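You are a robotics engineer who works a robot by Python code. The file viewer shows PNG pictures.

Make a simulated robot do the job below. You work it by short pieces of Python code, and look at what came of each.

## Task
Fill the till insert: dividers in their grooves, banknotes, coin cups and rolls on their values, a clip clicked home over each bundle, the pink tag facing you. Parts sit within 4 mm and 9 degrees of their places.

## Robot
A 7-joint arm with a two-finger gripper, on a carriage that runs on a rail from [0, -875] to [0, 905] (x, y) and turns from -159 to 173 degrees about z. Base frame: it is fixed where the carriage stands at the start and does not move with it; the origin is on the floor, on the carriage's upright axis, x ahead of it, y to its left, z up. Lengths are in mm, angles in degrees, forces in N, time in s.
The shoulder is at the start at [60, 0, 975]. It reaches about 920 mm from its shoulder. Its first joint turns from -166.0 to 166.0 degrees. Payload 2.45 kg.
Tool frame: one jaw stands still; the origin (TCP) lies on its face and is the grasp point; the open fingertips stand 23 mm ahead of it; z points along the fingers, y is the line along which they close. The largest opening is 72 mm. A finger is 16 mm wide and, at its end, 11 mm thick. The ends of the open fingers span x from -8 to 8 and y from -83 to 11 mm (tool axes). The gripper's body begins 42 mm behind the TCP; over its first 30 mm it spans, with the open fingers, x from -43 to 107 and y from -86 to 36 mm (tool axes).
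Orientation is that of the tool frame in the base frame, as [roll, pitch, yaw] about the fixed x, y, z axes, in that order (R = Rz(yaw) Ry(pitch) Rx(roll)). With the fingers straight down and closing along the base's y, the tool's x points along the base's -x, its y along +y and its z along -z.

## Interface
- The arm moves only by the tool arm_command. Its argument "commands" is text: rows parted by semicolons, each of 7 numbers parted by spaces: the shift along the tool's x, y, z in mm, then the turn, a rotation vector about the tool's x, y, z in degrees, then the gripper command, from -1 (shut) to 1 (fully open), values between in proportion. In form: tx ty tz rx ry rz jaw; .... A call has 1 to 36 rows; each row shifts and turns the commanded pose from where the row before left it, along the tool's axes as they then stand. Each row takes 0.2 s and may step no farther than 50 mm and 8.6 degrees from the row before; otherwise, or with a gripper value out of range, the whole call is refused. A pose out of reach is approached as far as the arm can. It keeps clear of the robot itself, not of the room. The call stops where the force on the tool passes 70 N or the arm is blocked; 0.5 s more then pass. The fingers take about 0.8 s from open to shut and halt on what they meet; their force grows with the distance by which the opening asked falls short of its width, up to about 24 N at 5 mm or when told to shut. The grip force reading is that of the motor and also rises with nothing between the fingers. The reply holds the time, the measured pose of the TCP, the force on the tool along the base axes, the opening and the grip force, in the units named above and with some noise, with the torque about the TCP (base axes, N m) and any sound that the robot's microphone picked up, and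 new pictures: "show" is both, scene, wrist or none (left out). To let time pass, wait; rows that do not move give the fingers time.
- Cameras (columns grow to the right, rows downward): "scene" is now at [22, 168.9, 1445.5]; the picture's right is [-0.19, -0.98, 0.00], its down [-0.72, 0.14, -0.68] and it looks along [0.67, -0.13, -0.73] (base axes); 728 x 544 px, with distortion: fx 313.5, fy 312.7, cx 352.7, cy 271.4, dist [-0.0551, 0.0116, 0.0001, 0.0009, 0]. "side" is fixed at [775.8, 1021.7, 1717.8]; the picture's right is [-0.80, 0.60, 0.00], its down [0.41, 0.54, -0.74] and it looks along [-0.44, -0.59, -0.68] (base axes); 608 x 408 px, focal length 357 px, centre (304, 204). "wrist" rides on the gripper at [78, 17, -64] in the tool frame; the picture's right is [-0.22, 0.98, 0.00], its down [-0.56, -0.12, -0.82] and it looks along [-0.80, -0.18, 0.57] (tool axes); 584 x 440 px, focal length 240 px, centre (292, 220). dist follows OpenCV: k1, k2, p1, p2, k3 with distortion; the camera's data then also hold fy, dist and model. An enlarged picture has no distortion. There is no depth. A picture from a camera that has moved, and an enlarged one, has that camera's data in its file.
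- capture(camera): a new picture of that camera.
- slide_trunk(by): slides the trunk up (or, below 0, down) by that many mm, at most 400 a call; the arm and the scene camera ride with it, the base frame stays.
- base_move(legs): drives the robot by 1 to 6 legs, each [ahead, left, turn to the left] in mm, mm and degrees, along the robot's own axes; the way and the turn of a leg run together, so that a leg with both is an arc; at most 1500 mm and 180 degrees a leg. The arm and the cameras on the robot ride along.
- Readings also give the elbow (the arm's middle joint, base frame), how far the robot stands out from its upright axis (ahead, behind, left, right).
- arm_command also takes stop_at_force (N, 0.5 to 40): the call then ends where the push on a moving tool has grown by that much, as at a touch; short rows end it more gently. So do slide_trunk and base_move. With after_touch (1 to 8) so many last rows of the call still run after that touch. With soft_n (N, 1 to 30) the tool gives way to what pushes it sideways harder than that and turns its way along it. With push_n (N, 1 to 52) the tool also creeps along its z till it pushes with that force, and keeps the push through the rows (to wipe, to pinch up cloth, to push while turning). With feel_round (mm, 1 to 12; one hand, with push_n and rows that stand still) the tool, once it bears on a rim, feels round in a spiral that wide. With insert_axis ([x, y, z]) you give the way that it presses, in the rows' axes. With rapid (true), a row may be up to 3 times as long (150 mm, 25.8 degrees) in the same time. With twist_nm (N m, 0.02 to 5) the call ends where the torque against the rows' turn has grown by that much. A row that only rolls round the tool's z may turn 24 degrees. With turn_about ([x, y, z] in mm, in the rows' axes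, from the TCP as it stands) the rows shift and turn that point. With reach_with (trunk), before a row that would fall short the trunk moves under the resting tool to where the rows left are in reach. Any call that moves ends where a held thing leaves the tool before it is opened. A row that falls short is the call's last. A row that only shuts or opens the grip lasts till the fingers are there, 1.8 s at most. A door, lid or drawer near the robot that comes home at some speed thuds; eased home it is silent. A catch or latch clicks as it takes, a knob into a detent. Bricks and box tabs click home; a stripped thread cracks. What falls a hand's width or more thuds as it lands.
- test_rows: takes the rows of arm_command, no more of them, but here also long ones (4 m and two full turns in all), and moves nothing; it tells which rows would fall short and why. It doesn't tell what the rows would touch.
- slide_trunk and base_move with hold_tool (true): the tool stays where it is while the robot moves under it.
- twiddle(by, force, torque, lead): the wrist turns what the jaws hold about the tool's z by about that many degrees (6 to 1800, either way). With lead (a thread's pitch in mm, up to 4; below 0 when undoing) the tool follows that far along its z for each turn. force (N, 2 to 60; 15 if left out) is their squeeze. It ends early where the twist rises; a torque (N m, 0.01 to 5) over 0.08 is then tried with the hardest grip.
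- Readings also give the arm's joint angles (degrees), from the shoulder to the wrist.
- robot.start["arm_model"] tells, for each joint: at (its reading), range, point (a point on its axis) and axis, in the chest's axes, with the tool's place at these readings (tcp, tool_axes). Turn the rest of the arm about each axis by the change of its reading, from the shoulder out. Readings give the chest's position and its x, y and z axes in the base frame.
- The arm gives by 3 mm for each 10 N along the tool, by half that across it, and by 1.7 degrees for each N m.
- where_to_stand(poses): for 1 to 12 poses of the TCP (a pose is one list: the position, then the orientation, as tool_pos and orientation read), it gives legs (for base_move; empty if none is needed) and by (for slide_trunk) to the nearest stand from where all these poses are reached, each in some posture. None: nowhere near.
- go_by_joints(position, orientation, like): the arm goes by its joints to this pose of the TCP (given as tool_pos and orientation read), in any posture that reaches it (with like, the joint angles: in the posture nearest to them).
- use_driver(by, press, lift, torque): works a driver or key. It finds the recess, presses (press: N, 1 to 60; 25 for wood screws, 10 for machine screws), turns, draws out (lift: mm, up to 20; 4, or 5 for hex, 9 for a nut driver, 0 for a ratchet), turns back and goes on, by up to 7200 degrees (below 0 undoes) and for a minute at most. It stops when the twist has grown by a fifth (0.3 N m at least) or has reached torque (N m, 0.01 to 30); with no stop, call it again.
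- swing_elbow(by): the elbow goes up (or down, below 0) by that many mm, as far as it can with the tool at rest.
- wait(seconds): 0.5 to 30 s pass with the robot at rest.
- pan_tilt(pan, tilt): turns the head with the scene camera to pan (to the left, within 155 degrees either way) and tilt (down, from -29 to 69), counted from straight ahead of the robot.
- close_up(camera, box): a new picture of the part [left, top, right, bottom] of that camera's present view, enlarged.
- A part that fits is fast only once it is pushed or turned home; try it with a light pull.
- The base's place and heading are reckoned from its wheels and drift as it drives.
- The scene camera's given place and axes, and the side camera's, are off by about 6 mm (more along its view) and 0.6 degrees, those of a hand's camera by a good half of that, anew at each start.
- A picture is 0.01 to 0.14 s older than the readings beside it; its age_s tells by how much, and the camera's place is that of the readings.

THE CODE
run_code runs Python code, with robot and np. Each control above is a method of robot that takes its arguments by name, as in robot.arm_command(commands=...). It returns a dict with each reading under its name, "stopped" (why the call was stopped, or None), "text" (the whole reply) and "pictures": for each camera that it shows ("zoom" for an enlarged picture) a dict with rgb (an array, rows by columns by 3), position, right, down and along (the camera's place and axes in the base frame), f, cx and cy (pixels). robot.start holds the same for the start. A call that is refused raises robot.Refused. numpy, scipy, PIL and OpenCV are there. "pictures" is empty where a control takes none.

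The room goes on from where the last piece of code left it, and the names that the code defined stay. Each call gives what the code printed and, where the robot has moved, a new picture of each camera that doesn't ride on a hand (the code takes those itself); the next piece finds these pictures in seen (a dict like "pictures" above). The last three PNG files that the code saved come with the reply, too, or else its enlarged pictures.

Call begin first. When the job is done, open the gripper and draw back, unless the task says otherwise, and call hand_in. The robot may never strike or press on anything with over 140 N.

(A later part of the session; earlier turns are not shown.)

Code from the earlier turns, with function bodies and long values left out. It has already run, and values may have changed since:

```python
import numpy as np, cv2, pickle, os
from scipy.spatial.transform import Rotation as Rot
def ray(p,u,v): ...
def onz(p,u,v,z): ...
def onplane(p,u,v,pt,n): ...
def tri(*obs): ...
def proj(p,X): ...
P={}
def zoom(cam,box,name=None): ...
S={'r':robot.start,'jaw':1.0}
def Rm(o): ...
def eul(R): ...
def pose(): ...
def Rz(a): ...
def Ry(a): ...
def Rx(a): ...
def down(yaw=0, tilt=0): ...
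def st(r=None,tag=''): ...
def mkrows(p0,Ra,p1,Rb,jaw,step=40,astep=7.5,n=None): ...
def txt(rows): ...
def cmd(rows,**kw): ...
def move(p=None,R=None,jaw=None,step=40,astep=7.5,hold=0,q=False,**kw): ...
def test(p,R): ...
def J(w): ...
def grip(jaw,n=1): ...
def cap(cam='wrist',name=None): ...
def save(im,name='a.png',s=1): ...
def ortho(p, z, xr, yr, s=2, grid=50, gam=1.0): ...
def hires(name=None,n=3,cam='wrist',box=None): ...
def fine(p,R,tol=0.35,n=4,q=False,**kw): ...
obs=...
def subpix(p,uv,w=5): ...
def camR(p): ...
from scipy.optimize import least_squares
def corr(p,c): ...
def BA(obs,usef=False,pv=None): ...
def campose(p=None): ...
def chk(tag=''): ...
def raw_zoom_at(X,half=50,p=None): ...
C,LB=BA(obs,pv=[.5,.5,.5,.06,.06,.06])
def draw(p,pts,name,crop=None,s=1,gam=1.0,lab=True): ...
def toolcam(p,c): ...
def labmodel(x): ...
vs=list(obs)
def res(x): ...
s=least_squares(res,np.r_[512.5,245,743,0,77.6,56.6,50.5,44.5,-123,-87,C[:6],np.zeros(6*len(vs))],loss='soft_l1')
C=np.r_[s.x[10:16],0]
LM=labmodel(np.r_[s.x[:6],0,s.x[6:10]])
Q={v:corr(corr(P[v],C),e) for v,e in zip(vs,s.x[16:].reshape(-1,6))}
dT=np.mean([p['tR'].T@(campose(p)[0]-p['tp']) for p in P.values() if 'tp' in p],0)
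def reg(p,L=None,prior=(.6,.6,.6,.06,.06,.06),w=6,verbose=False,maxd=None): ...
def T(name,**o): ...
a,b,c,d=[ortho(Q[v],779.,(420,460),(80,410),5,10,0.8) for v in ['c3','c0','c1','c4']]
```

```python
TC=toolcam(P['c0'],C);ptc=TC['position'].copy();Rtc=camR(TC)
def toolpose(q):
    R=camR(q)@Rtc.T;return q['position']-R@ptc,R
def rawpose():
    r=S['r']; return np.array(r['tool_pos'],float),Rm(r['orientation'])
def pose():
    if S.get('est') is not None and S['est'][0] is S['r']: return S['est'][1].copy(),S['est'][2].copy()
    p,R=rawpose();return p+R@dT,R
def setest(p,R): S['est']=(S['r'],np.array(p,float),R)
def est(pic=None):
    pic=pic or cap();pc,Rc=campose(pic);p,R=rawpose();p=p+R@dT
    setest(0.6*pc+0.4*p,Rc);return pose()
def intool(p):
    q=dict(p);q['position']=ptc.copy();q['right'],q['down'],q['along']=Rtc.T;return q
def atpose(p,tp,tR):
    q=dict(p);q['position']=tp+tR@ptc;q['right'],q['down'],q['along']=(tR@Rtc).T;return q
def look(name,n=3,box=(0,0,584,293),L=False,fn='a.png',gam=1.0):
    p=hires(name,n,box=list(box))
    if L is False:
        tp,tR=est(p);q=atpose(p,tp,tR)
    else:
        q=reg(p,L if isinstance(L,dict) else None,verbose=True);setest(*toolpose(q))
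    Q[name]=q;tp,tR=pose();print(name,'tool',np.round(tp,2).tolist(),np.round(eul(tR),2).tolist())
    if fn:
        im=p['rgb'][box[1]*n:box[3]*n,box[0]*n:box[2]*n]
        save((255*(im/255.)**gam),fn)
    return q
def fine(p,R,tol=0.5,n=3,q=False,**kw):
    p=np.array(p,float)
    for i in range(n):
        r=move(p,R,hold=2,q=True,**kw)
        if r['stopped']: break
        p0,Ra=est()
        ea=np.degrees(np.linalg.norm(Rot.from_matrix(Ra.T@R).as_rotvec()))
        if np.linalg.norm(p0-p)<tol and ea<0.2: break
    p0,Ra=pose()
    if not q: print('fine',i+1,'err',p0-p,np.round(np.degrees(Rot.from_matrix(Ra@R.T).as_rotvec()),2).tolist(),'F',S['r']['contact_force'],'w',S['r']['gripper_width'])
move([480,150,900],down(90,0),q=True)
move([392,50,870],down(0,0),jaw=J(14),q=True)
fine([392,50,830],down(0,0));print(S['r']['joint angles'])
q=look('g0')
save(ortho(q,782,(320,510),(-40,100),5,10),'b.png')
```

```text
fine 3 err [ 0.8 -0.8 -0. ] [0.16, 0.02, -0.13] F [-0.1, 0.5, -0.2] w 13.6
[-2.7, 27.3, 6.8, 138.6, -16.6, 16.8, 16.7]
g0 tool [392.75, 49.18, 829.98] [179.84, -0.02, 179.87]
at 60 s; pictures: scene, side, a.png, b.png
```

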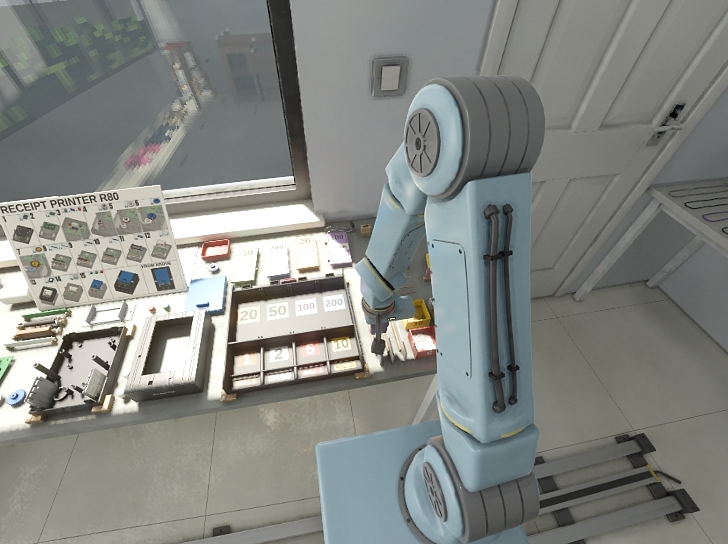

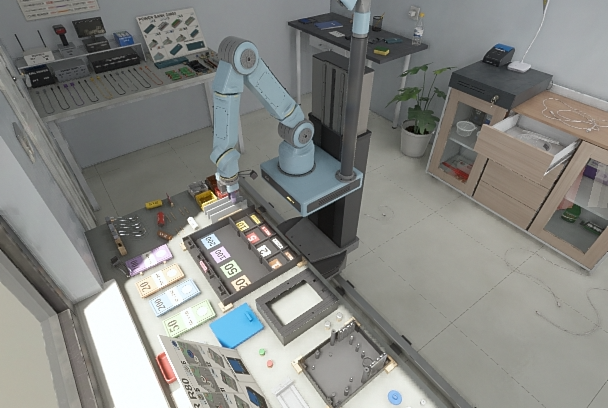

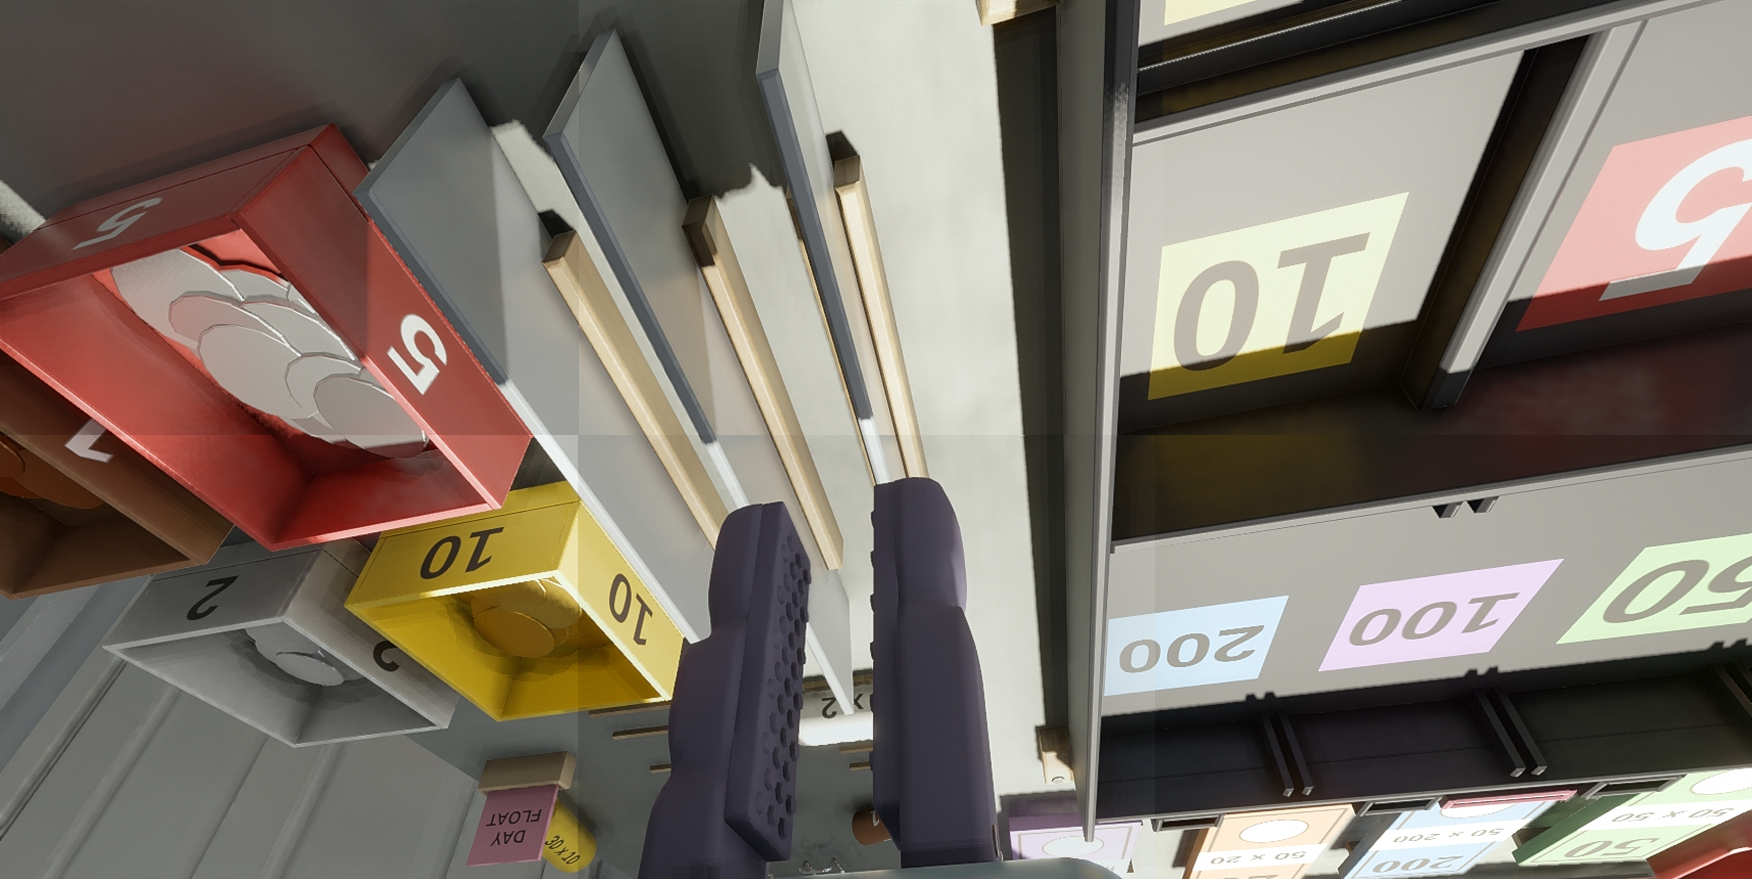

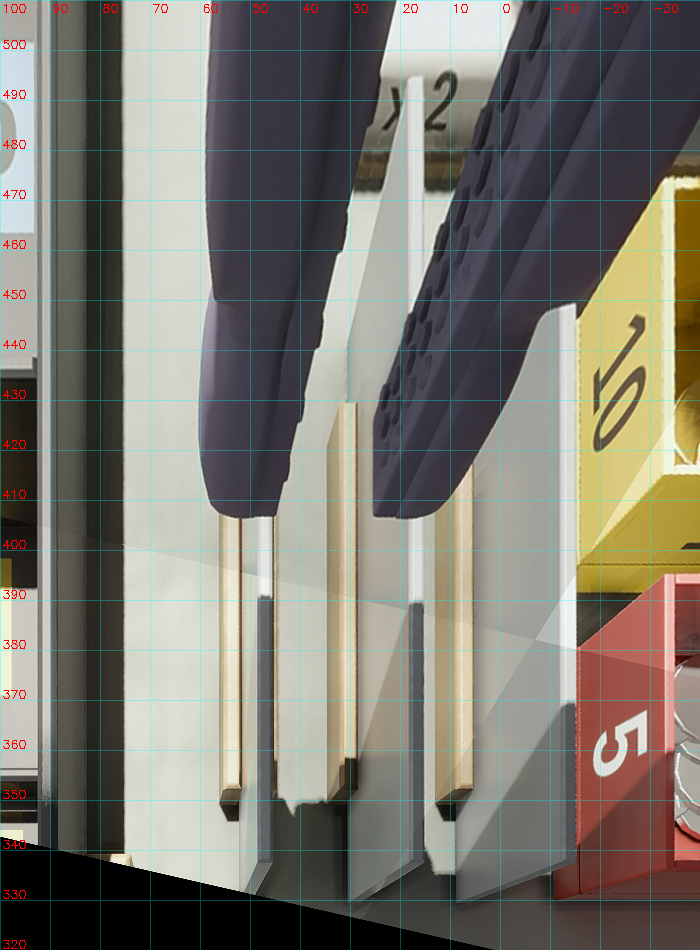

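```python
Q['g0']=reg(P['g0'],verbose=True);print(toolpose(Q['g0'])[0])
T('d1 near top',g0=(767,73),d1=(1349,635),c6=(1481,735))
T('d2 near top',g0=(551,139),d1=(1368,559),c6=(1571,723))
T('d3 near top',g0=(364,191),d1=(1392,468),c6=(1662,711))
T('d2 far top',g0=(846,712),c3=(256,558),c5=(291,433),d2=(799,591))
move([392,50,880],down(0,0),q=True)
r=robot.slide_trunk(by=-100,hold_tool=True);S['r']=r;st();print(r['joint angles'],r['chest position'])
fine([392,52,830],down(0,0));print(S['r']['joint angles'])
q=look('g1',L=True,fn=None)
save(ortho(q,782.5,(320,420),(0,80),8,10),'b.png')
```

```text
reg 12 inl 12 [-1.06, -1.29, -0.54, -0.01, 0.0, -0.01]
[391.5  48.3 829.7]
d1 near top [336.5  46.6 782.9] err [0.4 0.6 0.5]
d2 near top [336.8  15.9 783.1] err [0.4 0.5 0.6]
d3 near top [336.4 -14.1 782.6] err [0.5 0.2 0.5]
d2 far top [490.2  17.4 783. ] err [1.5 1.2 1.  1.3]
 t 62.8 p [391.6  48.9 881. ] o [ 180.     0.1 -179.7] F [0.3 0.4 0.6] T [0.01, 0.0, -0.02] w 13.6 gf 0.0 stop None
[6.3, 7.1, 15.9, 130.4, -15.9, 49.6, -1.7] [0.1, 0.3, 877.5]
fine 3 err [ 2.3 -0.6 -0.4] [0.34, -0.03, 0.25] F [0.2, 0.5, 0.4] w 13.6
[4.7, 13.4, 15.2, 133.9, -15.9, 38.6, 4.8]
reg 9 inl 9 [-0.11, -1.81, -1.54, 0.01, 0.02, -0.12]
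g1 tool [391.83, 51.15, 829.11] [179.74, -0.0, -179.66]
at 65 s; pictures: scene, side, b.png
```

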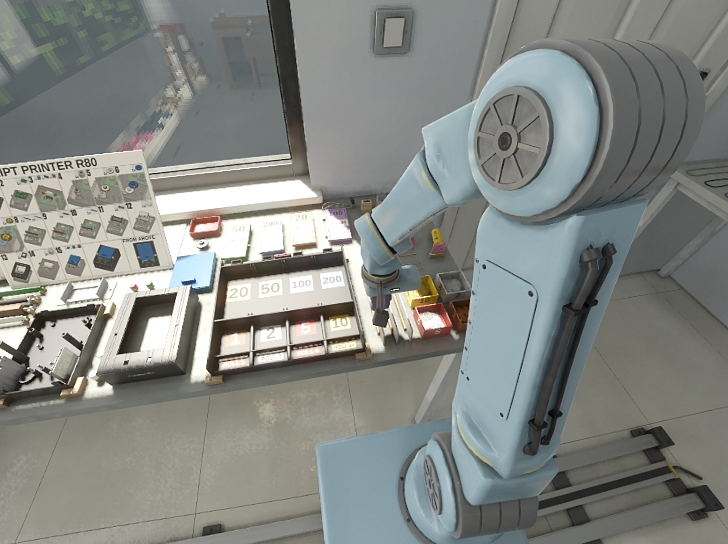

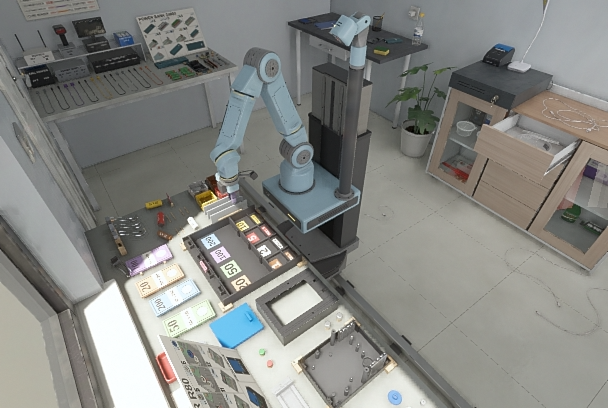

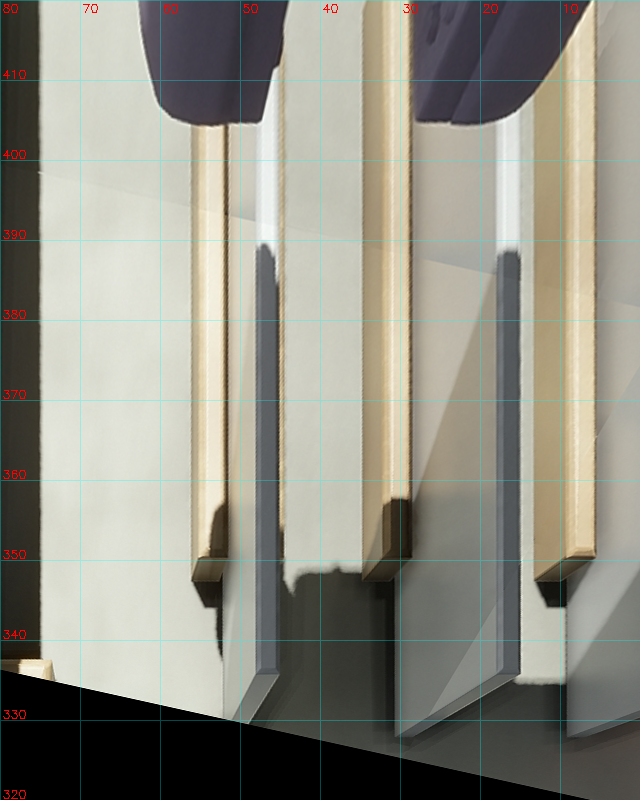

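```python
move([391,51.2,789],down(0,0),step=12,hold=2,stop_at_force=6)
q=look('g2',L=True)
```

```text
t 67.5 p [392.7  51.  791.9] o [-179.8   -0.1  179.8] F [0.  0.4 0.6] T [-0.02, 0.0, 0.0] w 13.6 gf 0.1 stop None
   > mean force: [0.05, -0.19, -0.34]
   > joints allow a turn about the tool's z of: [320.0, -230.0]
reg 9 inl 8 [-1.32, 0.1, 0.16, -0.0, -0.08, 0.01]
g2 tool [390.54, 50.12, 789.11] [-179.85, -0.17, 179.8]
at 68 s; pictures: scene, side, a.png
```

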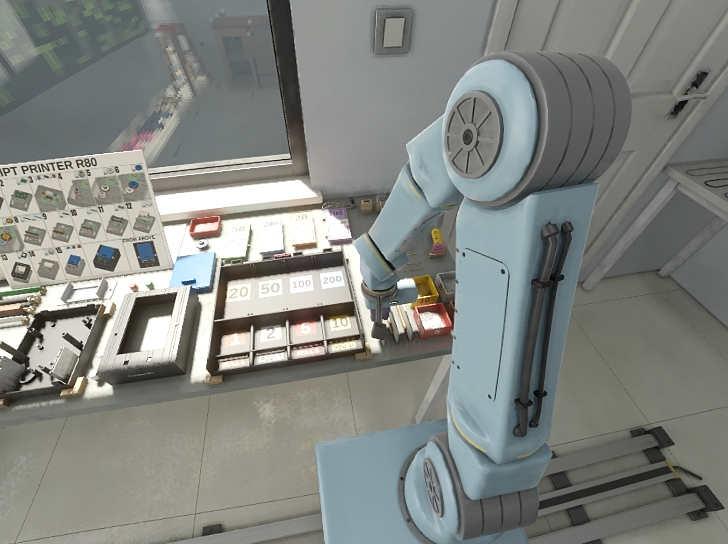

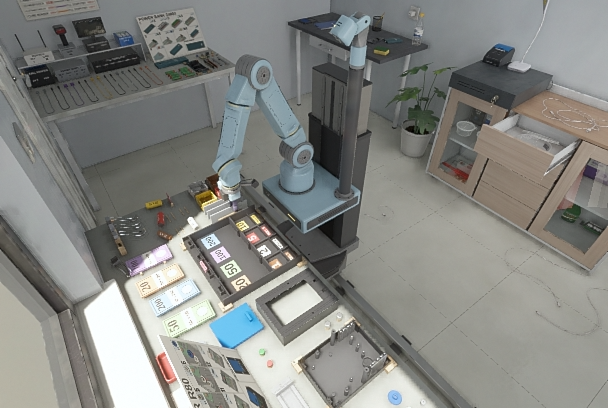

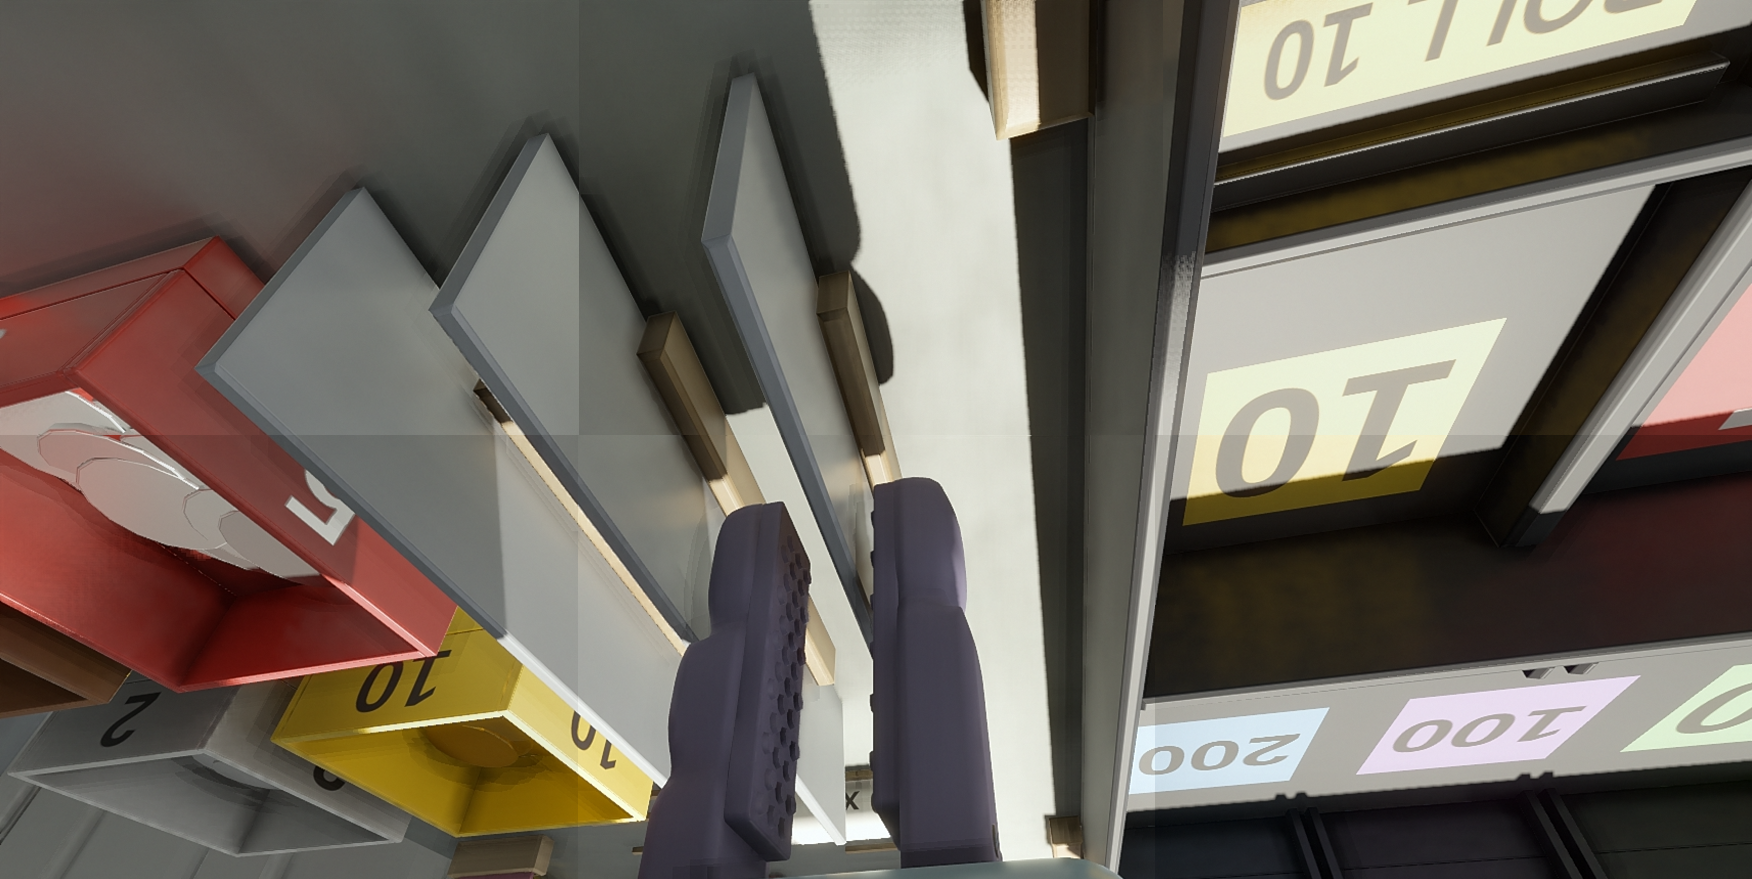

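```python
def rel(d,rv=None,jaw=None,n=1,hold=2,q=False,**kw):
    p,R=pose();jaw=S['jaw'] if jaw is None else jaw
    R2=R if rv is None else Rot.from_rotvec(np.radians(rv)).as_matrix()@R
    n=max(n,int(np.ceil(np.linalg.norm(d)/45)))
    r=cmd(mkrows(p,R,p+np.array(d,float),R2,jaw,n=n)+[[0]*6+[jaw]]*hold,**kw)
    if not q: st2()
    return r
def mf(r=None):
    r=r or S['r'];return np.array(r.get('mean force',r['contact_force']))
def st2(tag=''):
    r=S['r'];p,R=pose()
    ex=[l for l in r['text'].split('\n') if l.strip() and not any(l.startswith(k) for k in ['time_s','tool_pos','orientation','contact_force','ft_torque','gripper_','joint','elbow','trunk travel','robot x','stands out','chest ','head pan','mean force'])]
    print(tag,'p',p,'o',np.array(r['orientation']),'F',mf(),'T',r['ft_torque'],'w',r['gripper_width'],'gf',r['gripper_force'],r['stopped'] or '',ex or '')
def st(r=None,tag=''): st2(tag)
T('d1 near top',g0=(767,73),g2=(713,240),d1=(1349,635),c6=(1481,735))
print('bottom',onplane(Q['g2'],753,73,[335.8,0,0],[1,0,0]),'top',onplane(Q['g2'],724,238,[335.8,0,0],[1,0,0]))
rel([0,-2,0],rv=[-0.15,0.17,0.2])
grip(-1);grip(-1,3)
rel([0,0,6],n=3,stop_at_force=12)
rel([0,0,60],n=5)
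q=look('g3',L=True)
```

```text
d1 near top [336.3  46.4 782.8] err [0.2 0.5 0.8 0.6]
bottom [335.8  45.4 738.2] top [335.8  47.4 783.1]
 p [391.6  49.6 788.2] o [-179.8   -0.1  179.8] F [0.  0.2 0.3] T [-0.01, -0.04, -0.01] w 13.6 gf 0.0  
 p [389.9  48.  790.5] o [-179.4   -0.2 -179.8] F [ 0.1 -2.7  0.1] T [-0.19, 0.02, -0.05] w 3.4 gf 21.2  
 p [389.9  48.  790.5] o [-179.4   -0.2 -179.8] F [-0.5 -4.9  0.1] T [-0.19, 0.02, -0.04] w 3.4 gf 20.6  
 p [391.1  48.7 795.4] o [-179.4   -0.3 -179.8] F [-0.3 -4.6 -0.9] T [-0.19, 0.02, -0.04] w 3.4 gf 21.0  
 p [391.5  48.7 855.9] o [-179.8   -0.2 -179.7] F [0.1 0.3 0.2] T [-0.03, -0.03, 0.0] w 3.1 gf 21.0  
reg 15 inl 15 [-1.35, -0.3, 0.92, 0.01, 0.1, -0.03]
g3 tool [390.53, 48.68, 855.37] [-179.84, -0.23, -179.63]
at 72 s; pictures: scene, side, a.png
```

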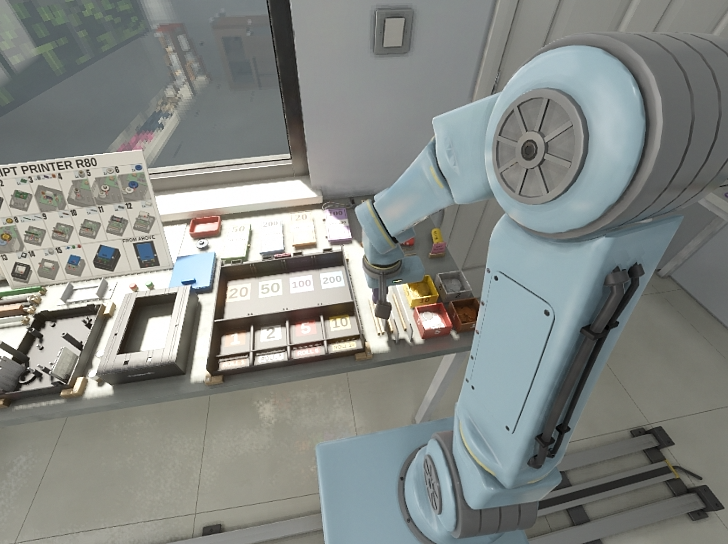

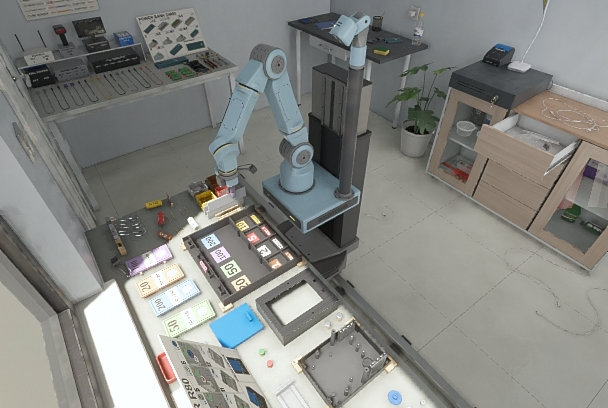

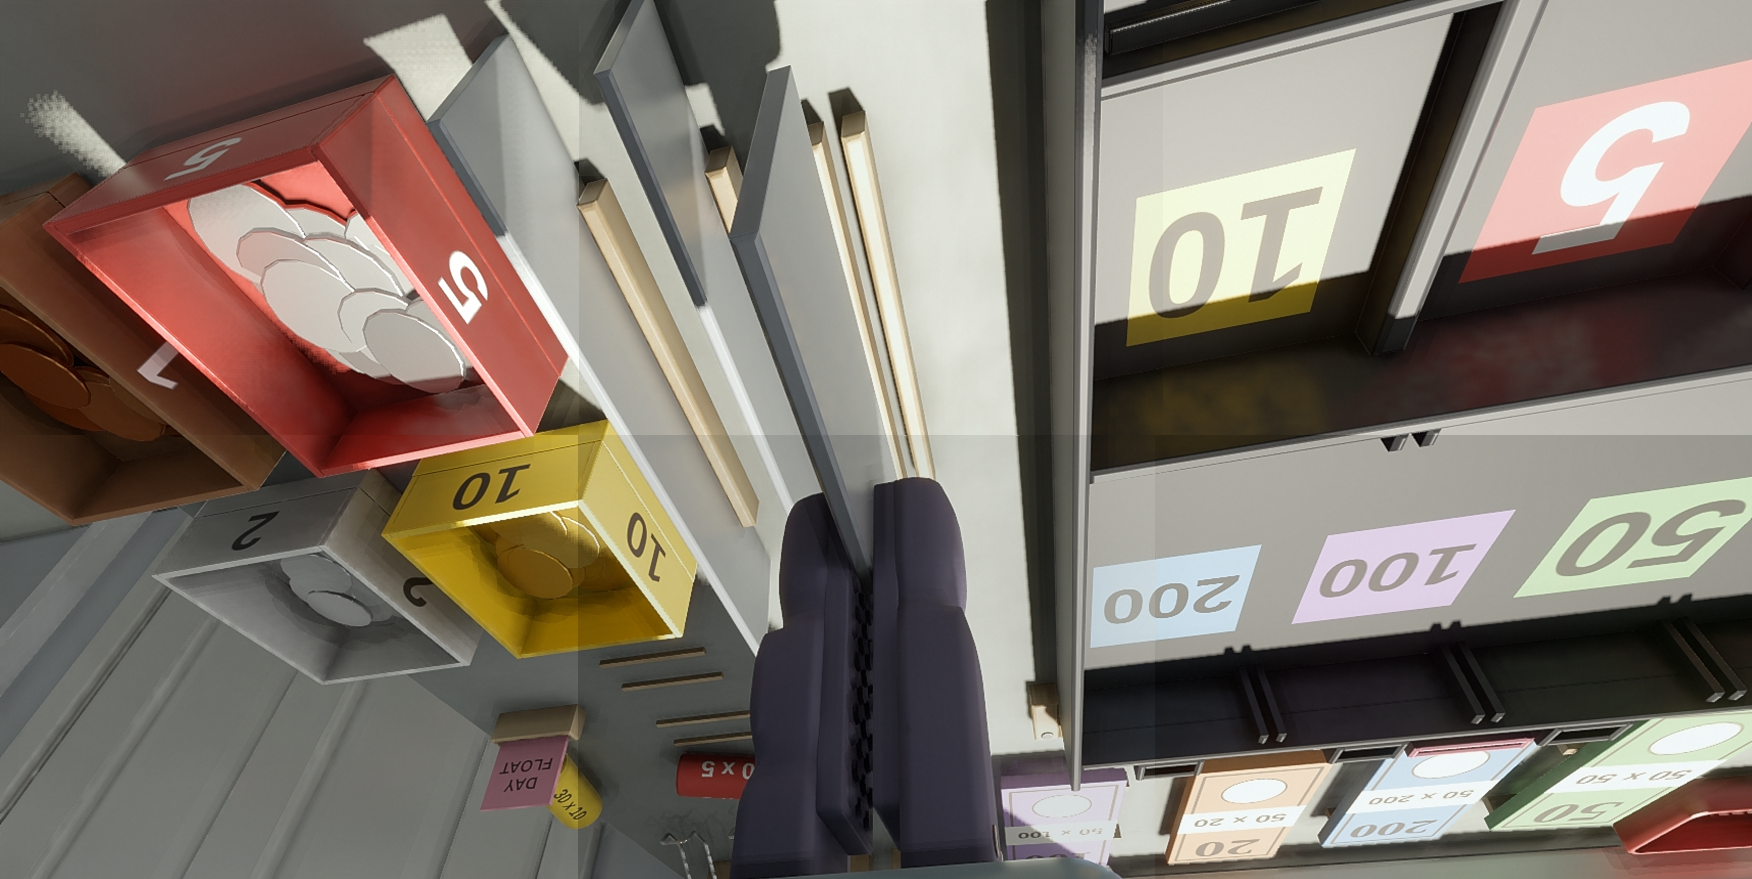

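```python
def boxpts(c,R,h):
    return np.array([np.array(c)+R@(np.array([i,j,k])*h) for i in(-1,1) for j in(-1,1) for k in(-1,1)])
EDG=[(0,1),(2,3),(4,5),(6,7),(0,2),(1,3),(4,6),(5,7),(0,4),(1,5),(2,6),(3,7)]
def overlay(p,segs,name=None,crop=None,s=1,gam=1.0,col=(255,0,0),alpha=0.7):
    im=np.asarray(p['rgb']).copy()
    if gam!=1: im=(255*(im/255.)**gam).astype(np.uint8)
    x0,y0=0,0
    if crop: x0,y0=crop[:2];im=im[crop[1]:crop[3],crop[0]:crop[2]]
    im=cv2.resize(im,None,fx=s,fy=s,interpolation=cv2.INTER_CUBIC);ov=im.copy()
    for a,b in segs:
        if min((np.array(a)-p['position'])@p['along'],(np.array(b)-p['position'])@p['along'])<5: continue
        u=((proj(p,np.array([a,b]))-[x0,y0])*s-0.5)*16
        if np.abs(u).max()<3e5: cv2.line(ov,tuple(int(v) for v in u[0]),tuple(int(v) for v in u[1]),col,1,cv2.LINE_AA,4)
    im=cv2.addWeighted(im,1-alpha,ov,alpha,0)
    if name: save(im,name)
    return im
def boxsegs(c,R,h):
    B=boxpts(c,R,np.array(h,float));return [(B[i],B[j]) for i,j in EDG]
qt=intool(P['g3'])
for uv in [(792,67),(752,237),(895,483),(868,558)]: print(uv,onplane(qt,*uv,[0,0,0],[0,1,0]),onplane(qt,*uv,[54.7,0,0],[1,0,0]),onz(qt,*uv,51),onz(qt,*uv,6.2))
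overlay(qt,boxsegs([54.7-77.2,-1.5,28.6],np.eye(3),[77.2,1.5,22.4]),'a.png',[680,30,980,600],2,0.7)
move([494,323.7,856],down(0,0),step=30,q=True)
move([494,323.7,843],down(0,0),step=10,hold=2)
q=look('g4',L=True,fn='b.png')
z=zoom('scene',[200,230,330,330],'z');save(z,'c.png')
```

```text
(792, 67) [53.4  0.  53.5] [54.7  0.8 48.6] [54.1  0.4 51. ] [65.6  7.3  6.2]
(752, 237) [54.8  0.   4.9] [54.7 -0.   5. ] [ 35.5 -12.1  51. ] [54.2 -0.3  6.2]
(895, 483) [-14.2   0.   47.7] [ 54.7  12.9 -31.3] [-17.1  -0.5  51. ] [22.   6.8  6.2]
(868, 558) [8.4 0.  6.9] [ 54.7  11.2 -37.1] [-38.1 -11.3  51. ] [9.1 0.2 6.2]
 p [494.1 323.1 843.8] o [180.   -0.2 179.8] F [ 0.1  0.  -0.6] T [0.02, 0.04, 0.02] w 3.1 gf 20.7  
reg 13 inl 13 [-0.43, -0.12, -0.81, 0.02, -0.02, 0.01]
g4 tool [493.08, 323.5, 843.13] [179.95, -0.31, 179.78]
at 76 s; pictures: scene, side, a.png, b.png, c.png
```

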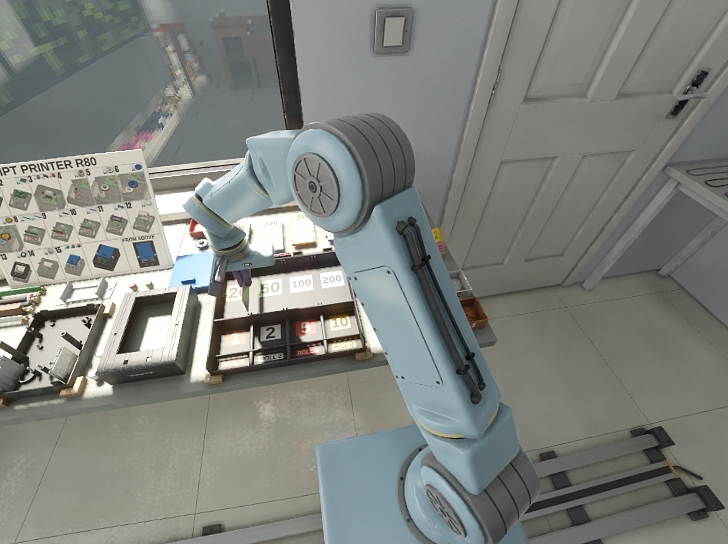

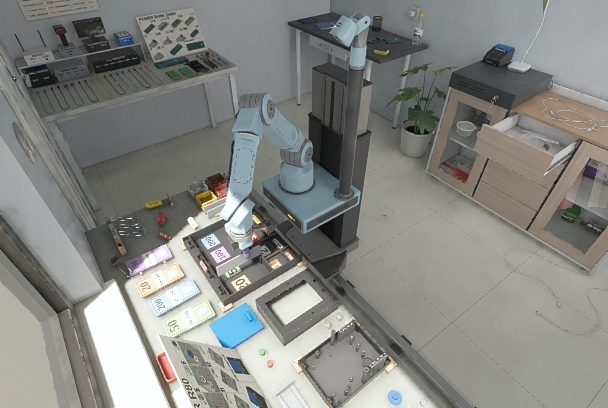

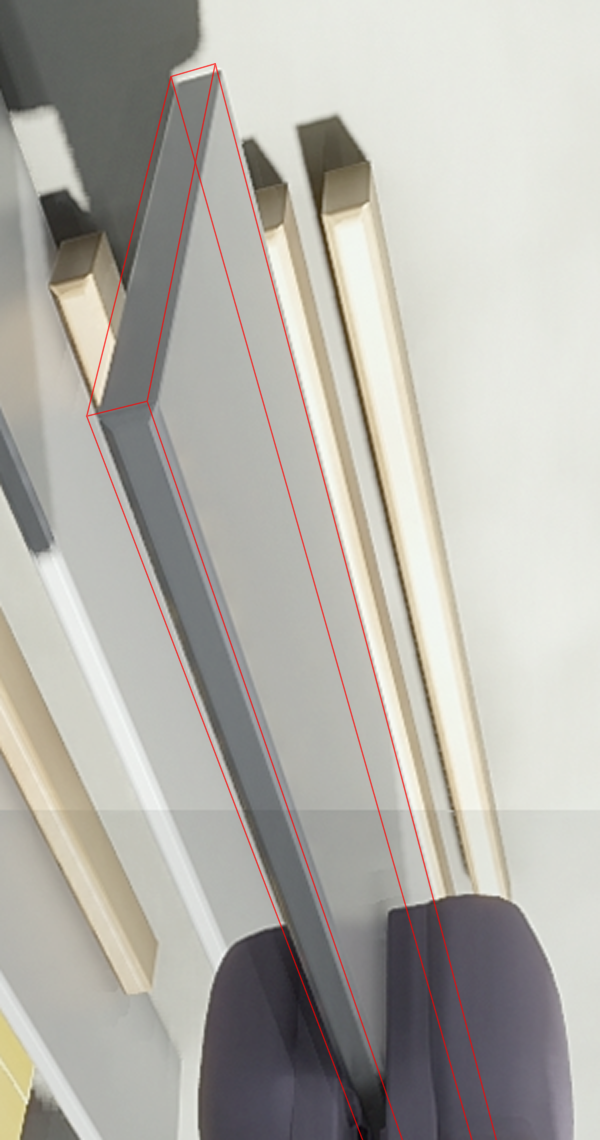

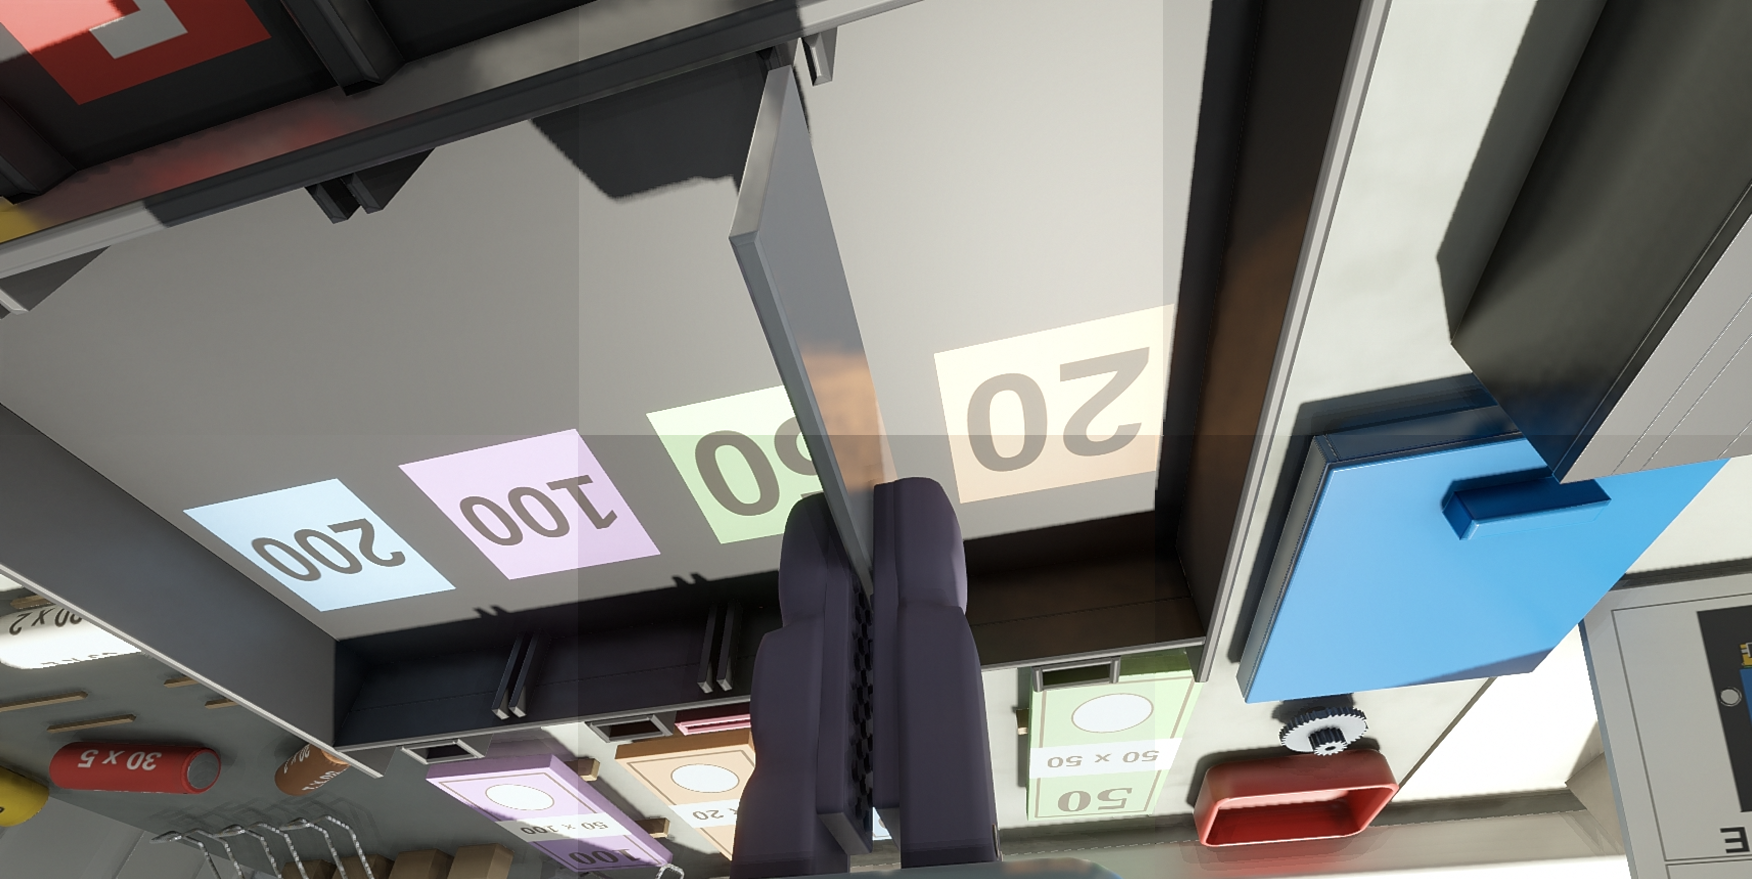

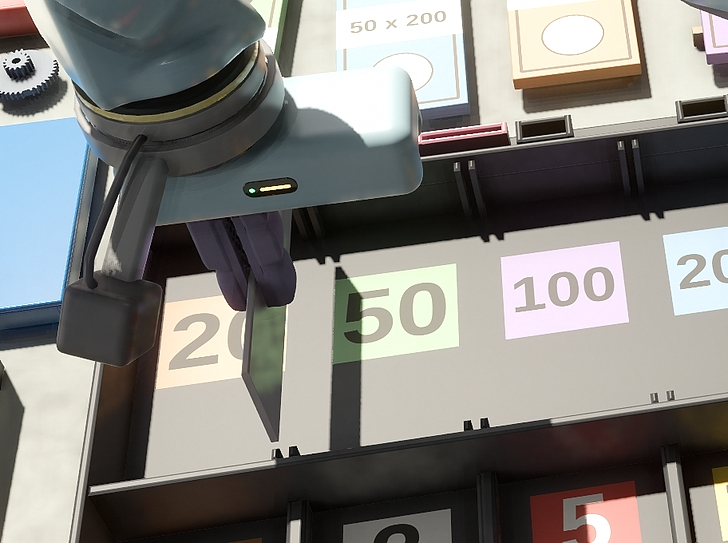

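```python
def perr(p,R):
    p0,Ra=pose();return p0-np.array(p),np.degrees(Rot.from_matrix(Ra@R.T).as_rotvec())
def servo(p,R,tol=(0.35,0.3,1.0),atol=0.15,n=5,gain=1.0,L=True,box=(0,0,584,293),off=(0,0,0),name='sv'):
    # off: tool point whose position is judged
    p=np.array(p,float);off=np.array(off,float)
    for i in range(n):
        p0,Ra=pose();e,ea=perr(p,R)
        eo=p0+Ra@off-(p+R@off)
        if i and np.all(np.abs(eo)<tol) and np.abs(ea).max()<atol*2: break
        g=1.0 if i==0 else gain
        rv=-ea*g*(np.abs(ea)>atol)
        Rn=Rot.from_rotvec(np.radians(rv)).as_matrix()@Ra
        d=-eo*g+(Ra-Rn)@off
        r=rel(d,rv,n=int(max(1,np.linalg.norm(d)//10+1,np.linalg.norm(rv)//6+1)),hold=3,q=True)
        look(name,L=L,fn=None,box=box)
        if r['stopped']:st2();break
    p0,Ra=pose();e,ea=perr(p,R);print('servo err',np.round(p0+Ra@off-(p+R@off),2).tolist(),np.round(ea,2).tolist(),'F',mf())
servo([494.4,323.45,835.5],down(0.05,0),off=(0,0,51),gain=0.8)
save(P['sv']['rgb'][:500,500:1100],'a.png',2)
```

```text
reg 15 inl 13 [0.57, -0.21, 0.07, 0.01, 0.02, -0.06]
sv tool [494.18, 323.23, 835.18] [-179.95, 0.2, -179.7]
servo err [-0.03, -0.26, -0.32] [-0.05, -0.2, 0.25] F [ 0.1  0.  -0.2]
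at 77 s; pictures: scene, side, a.png
```

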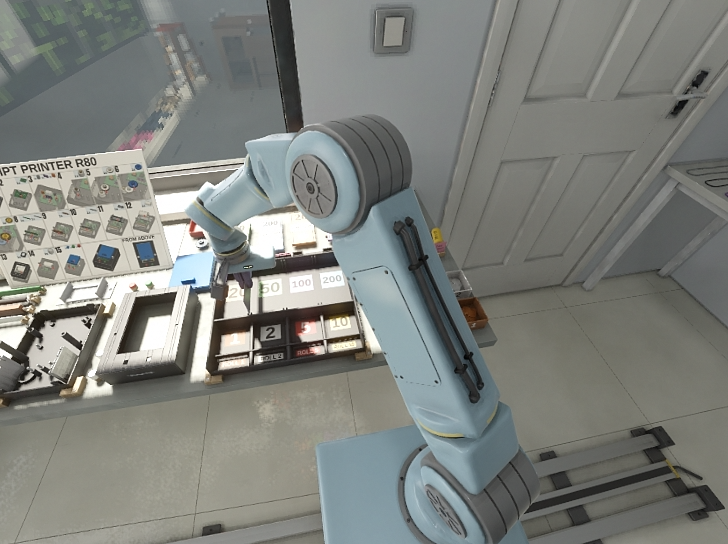

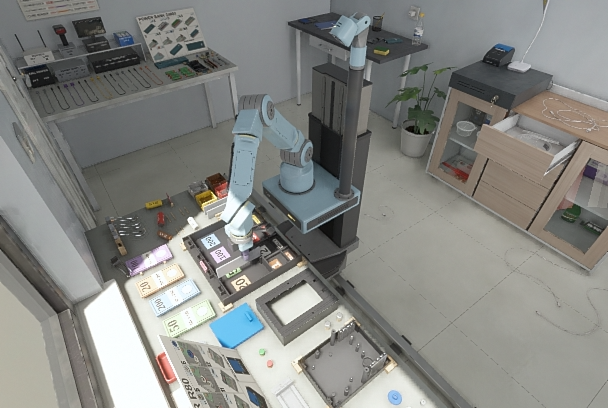

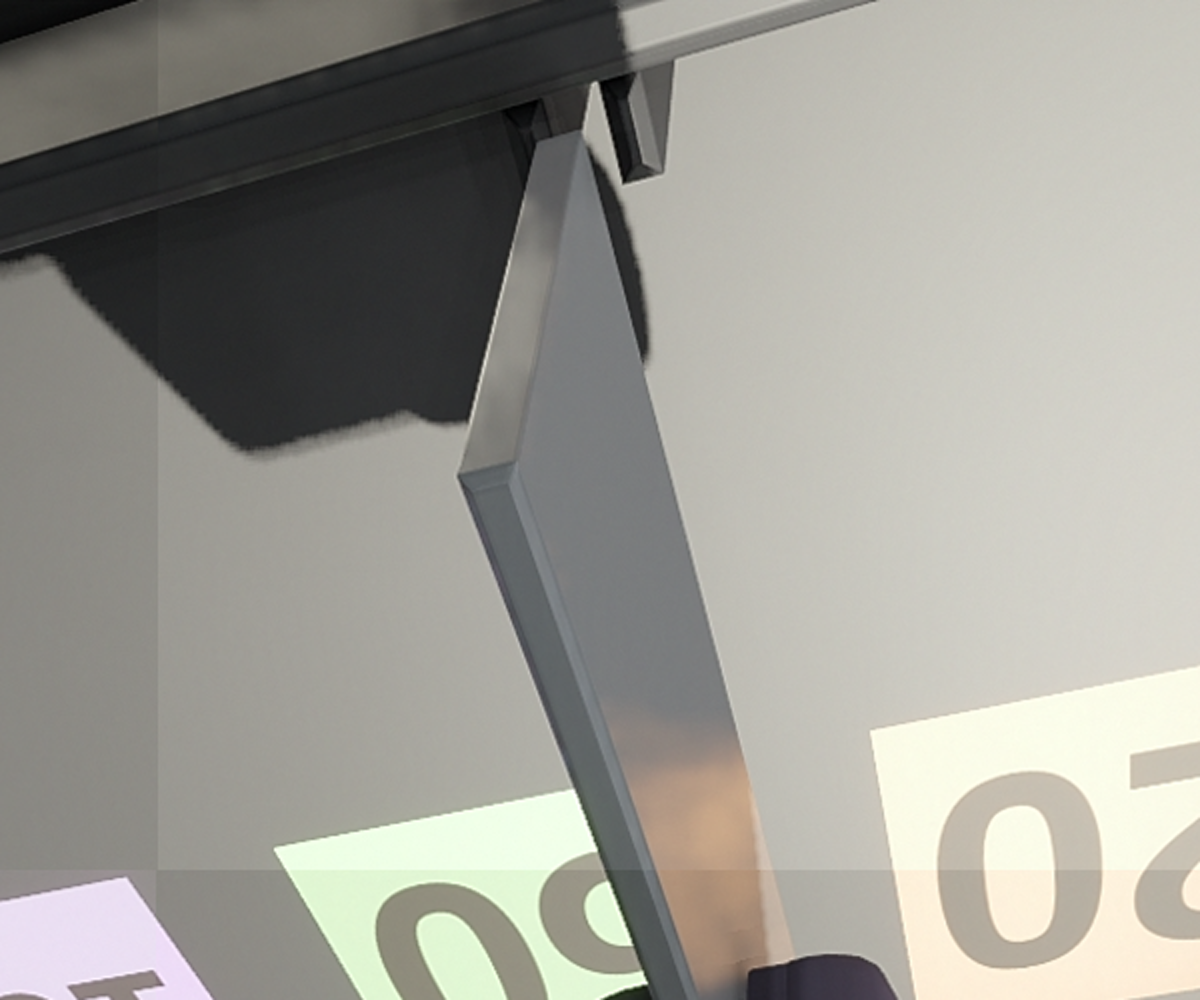

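```python
rel([0,0.1,-10],rv=[0,0,-0.1],n=8,stop_at_force=3)
q=look('sv',L=True,fn=None);save(P['sv']['rgb'][:500,500:1100],'a.png',2)
```

```text
p [494.6 322.6 833.6] o [-179.9    0.4 -179.7] F [ 0.4 -0.4 -1. ] T [0.02, 0.01, -0.01] w 3.1 gf 20.8 stopped in row 4: the force on the tool changed by as much as was asked; the commanded pose now lies on the row's line, as far along as the tool got ["stopped in row 4: the force on the tool changed by as much as was asked; the commanded pose now lies on the row's line, as far along as the tool got"]
reg 15 inl 13 [0.68, 0.64, -0.33, 0.02, 0.02, -0.09]
sv tool [494.17, 323.37, 832.64] [-179.94, 0.23, -179.72]
at 78 s; pictures: scene, side, a.png
```

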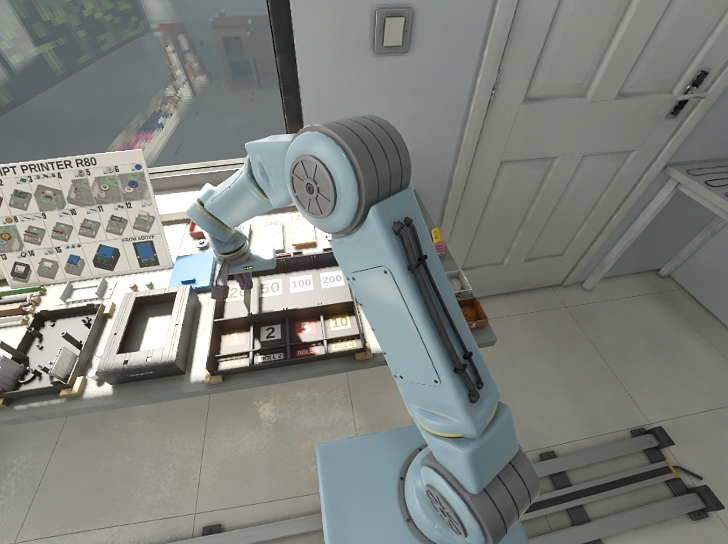

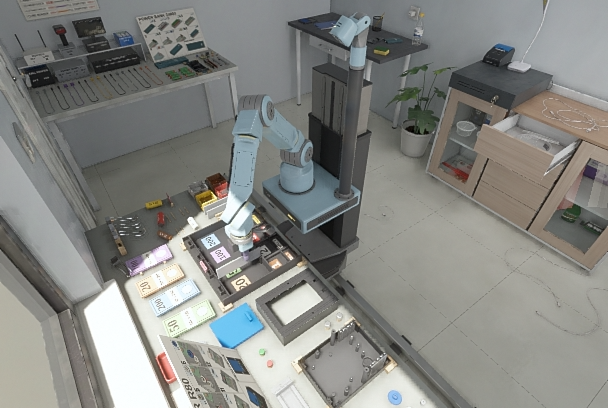

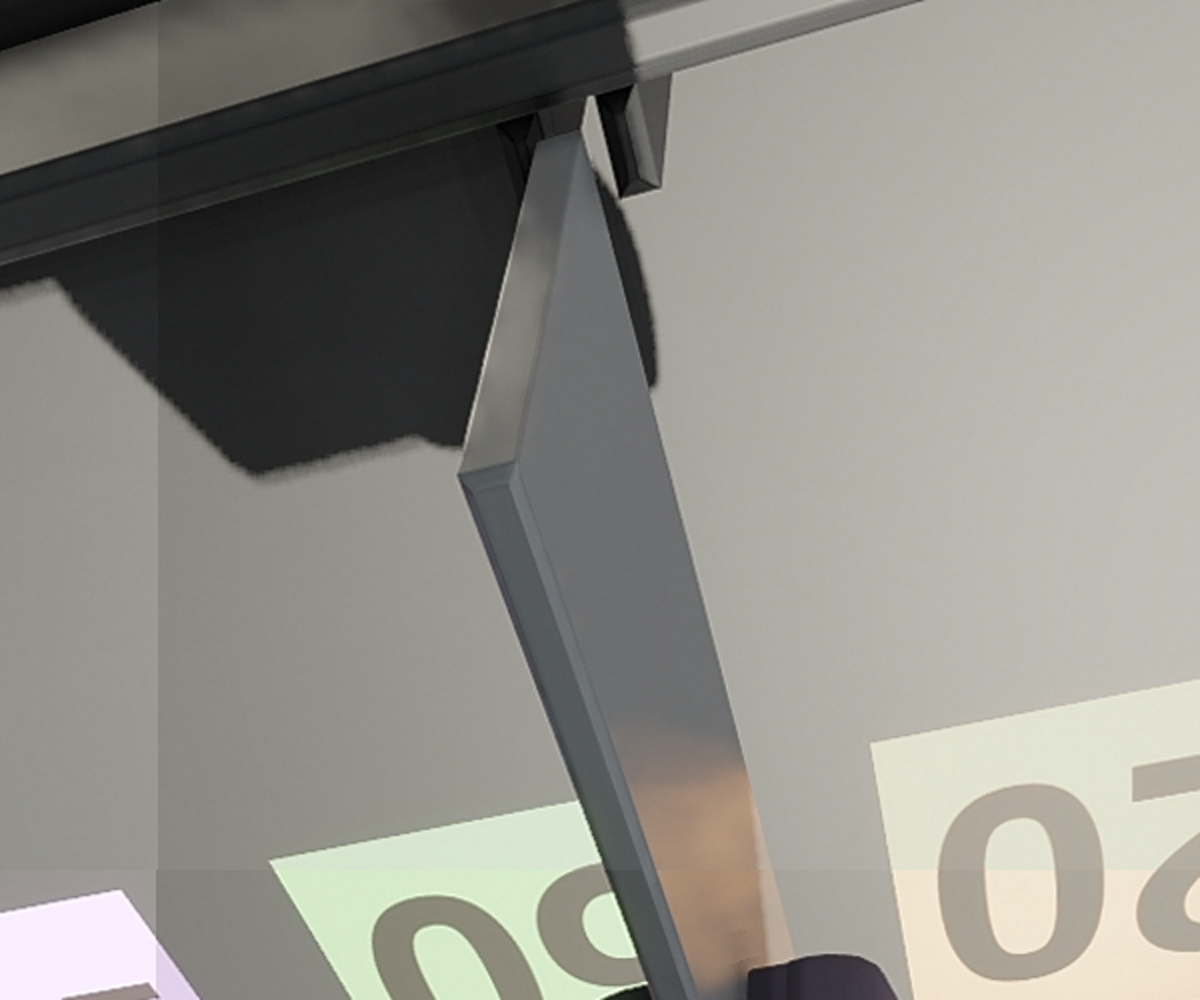

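```python
for uv in [(500+560/2,107/2),(500+582/2,131/2),(500+537/2,143/2)]: print(onz(Q['sv'],*uv,781.6))
rel([-0.9,0,1.0],n=1)
rel([0,0,-10],n=8,stop_at_force=3)
q=look('sv',L=True,fn=None);save(P['sv']['rgb'][:500,500:1100],'a.png',2)
```

```text
[438.6 322.4 781.6]
[440.1 323.4 781.6]
[440.  320.4 781.6]
 p [493.7 323.7 834.1] o [-179.9    0.4 -179.7] F [0.1 0.2 0.2] T [0.07, 0.02, 0.0] w 3.1 gf 20.6  
 p [493.9 323.2 826. ] o [-179.9    0.4 -179.7] F [ 0.2 -0.3 -0.2] T [0.0, -0.02, 0.03] w 3.1 gf 21.1  
reg 14 inl 13 [-0.15, 0.24, 0.06, -0.01, -0.04, -0.1]
sv tool [493.52, 323.64, 824.9] [-179.97, 0.17, -179.74]
at 81 s; pictures: scene, side, a.png
```

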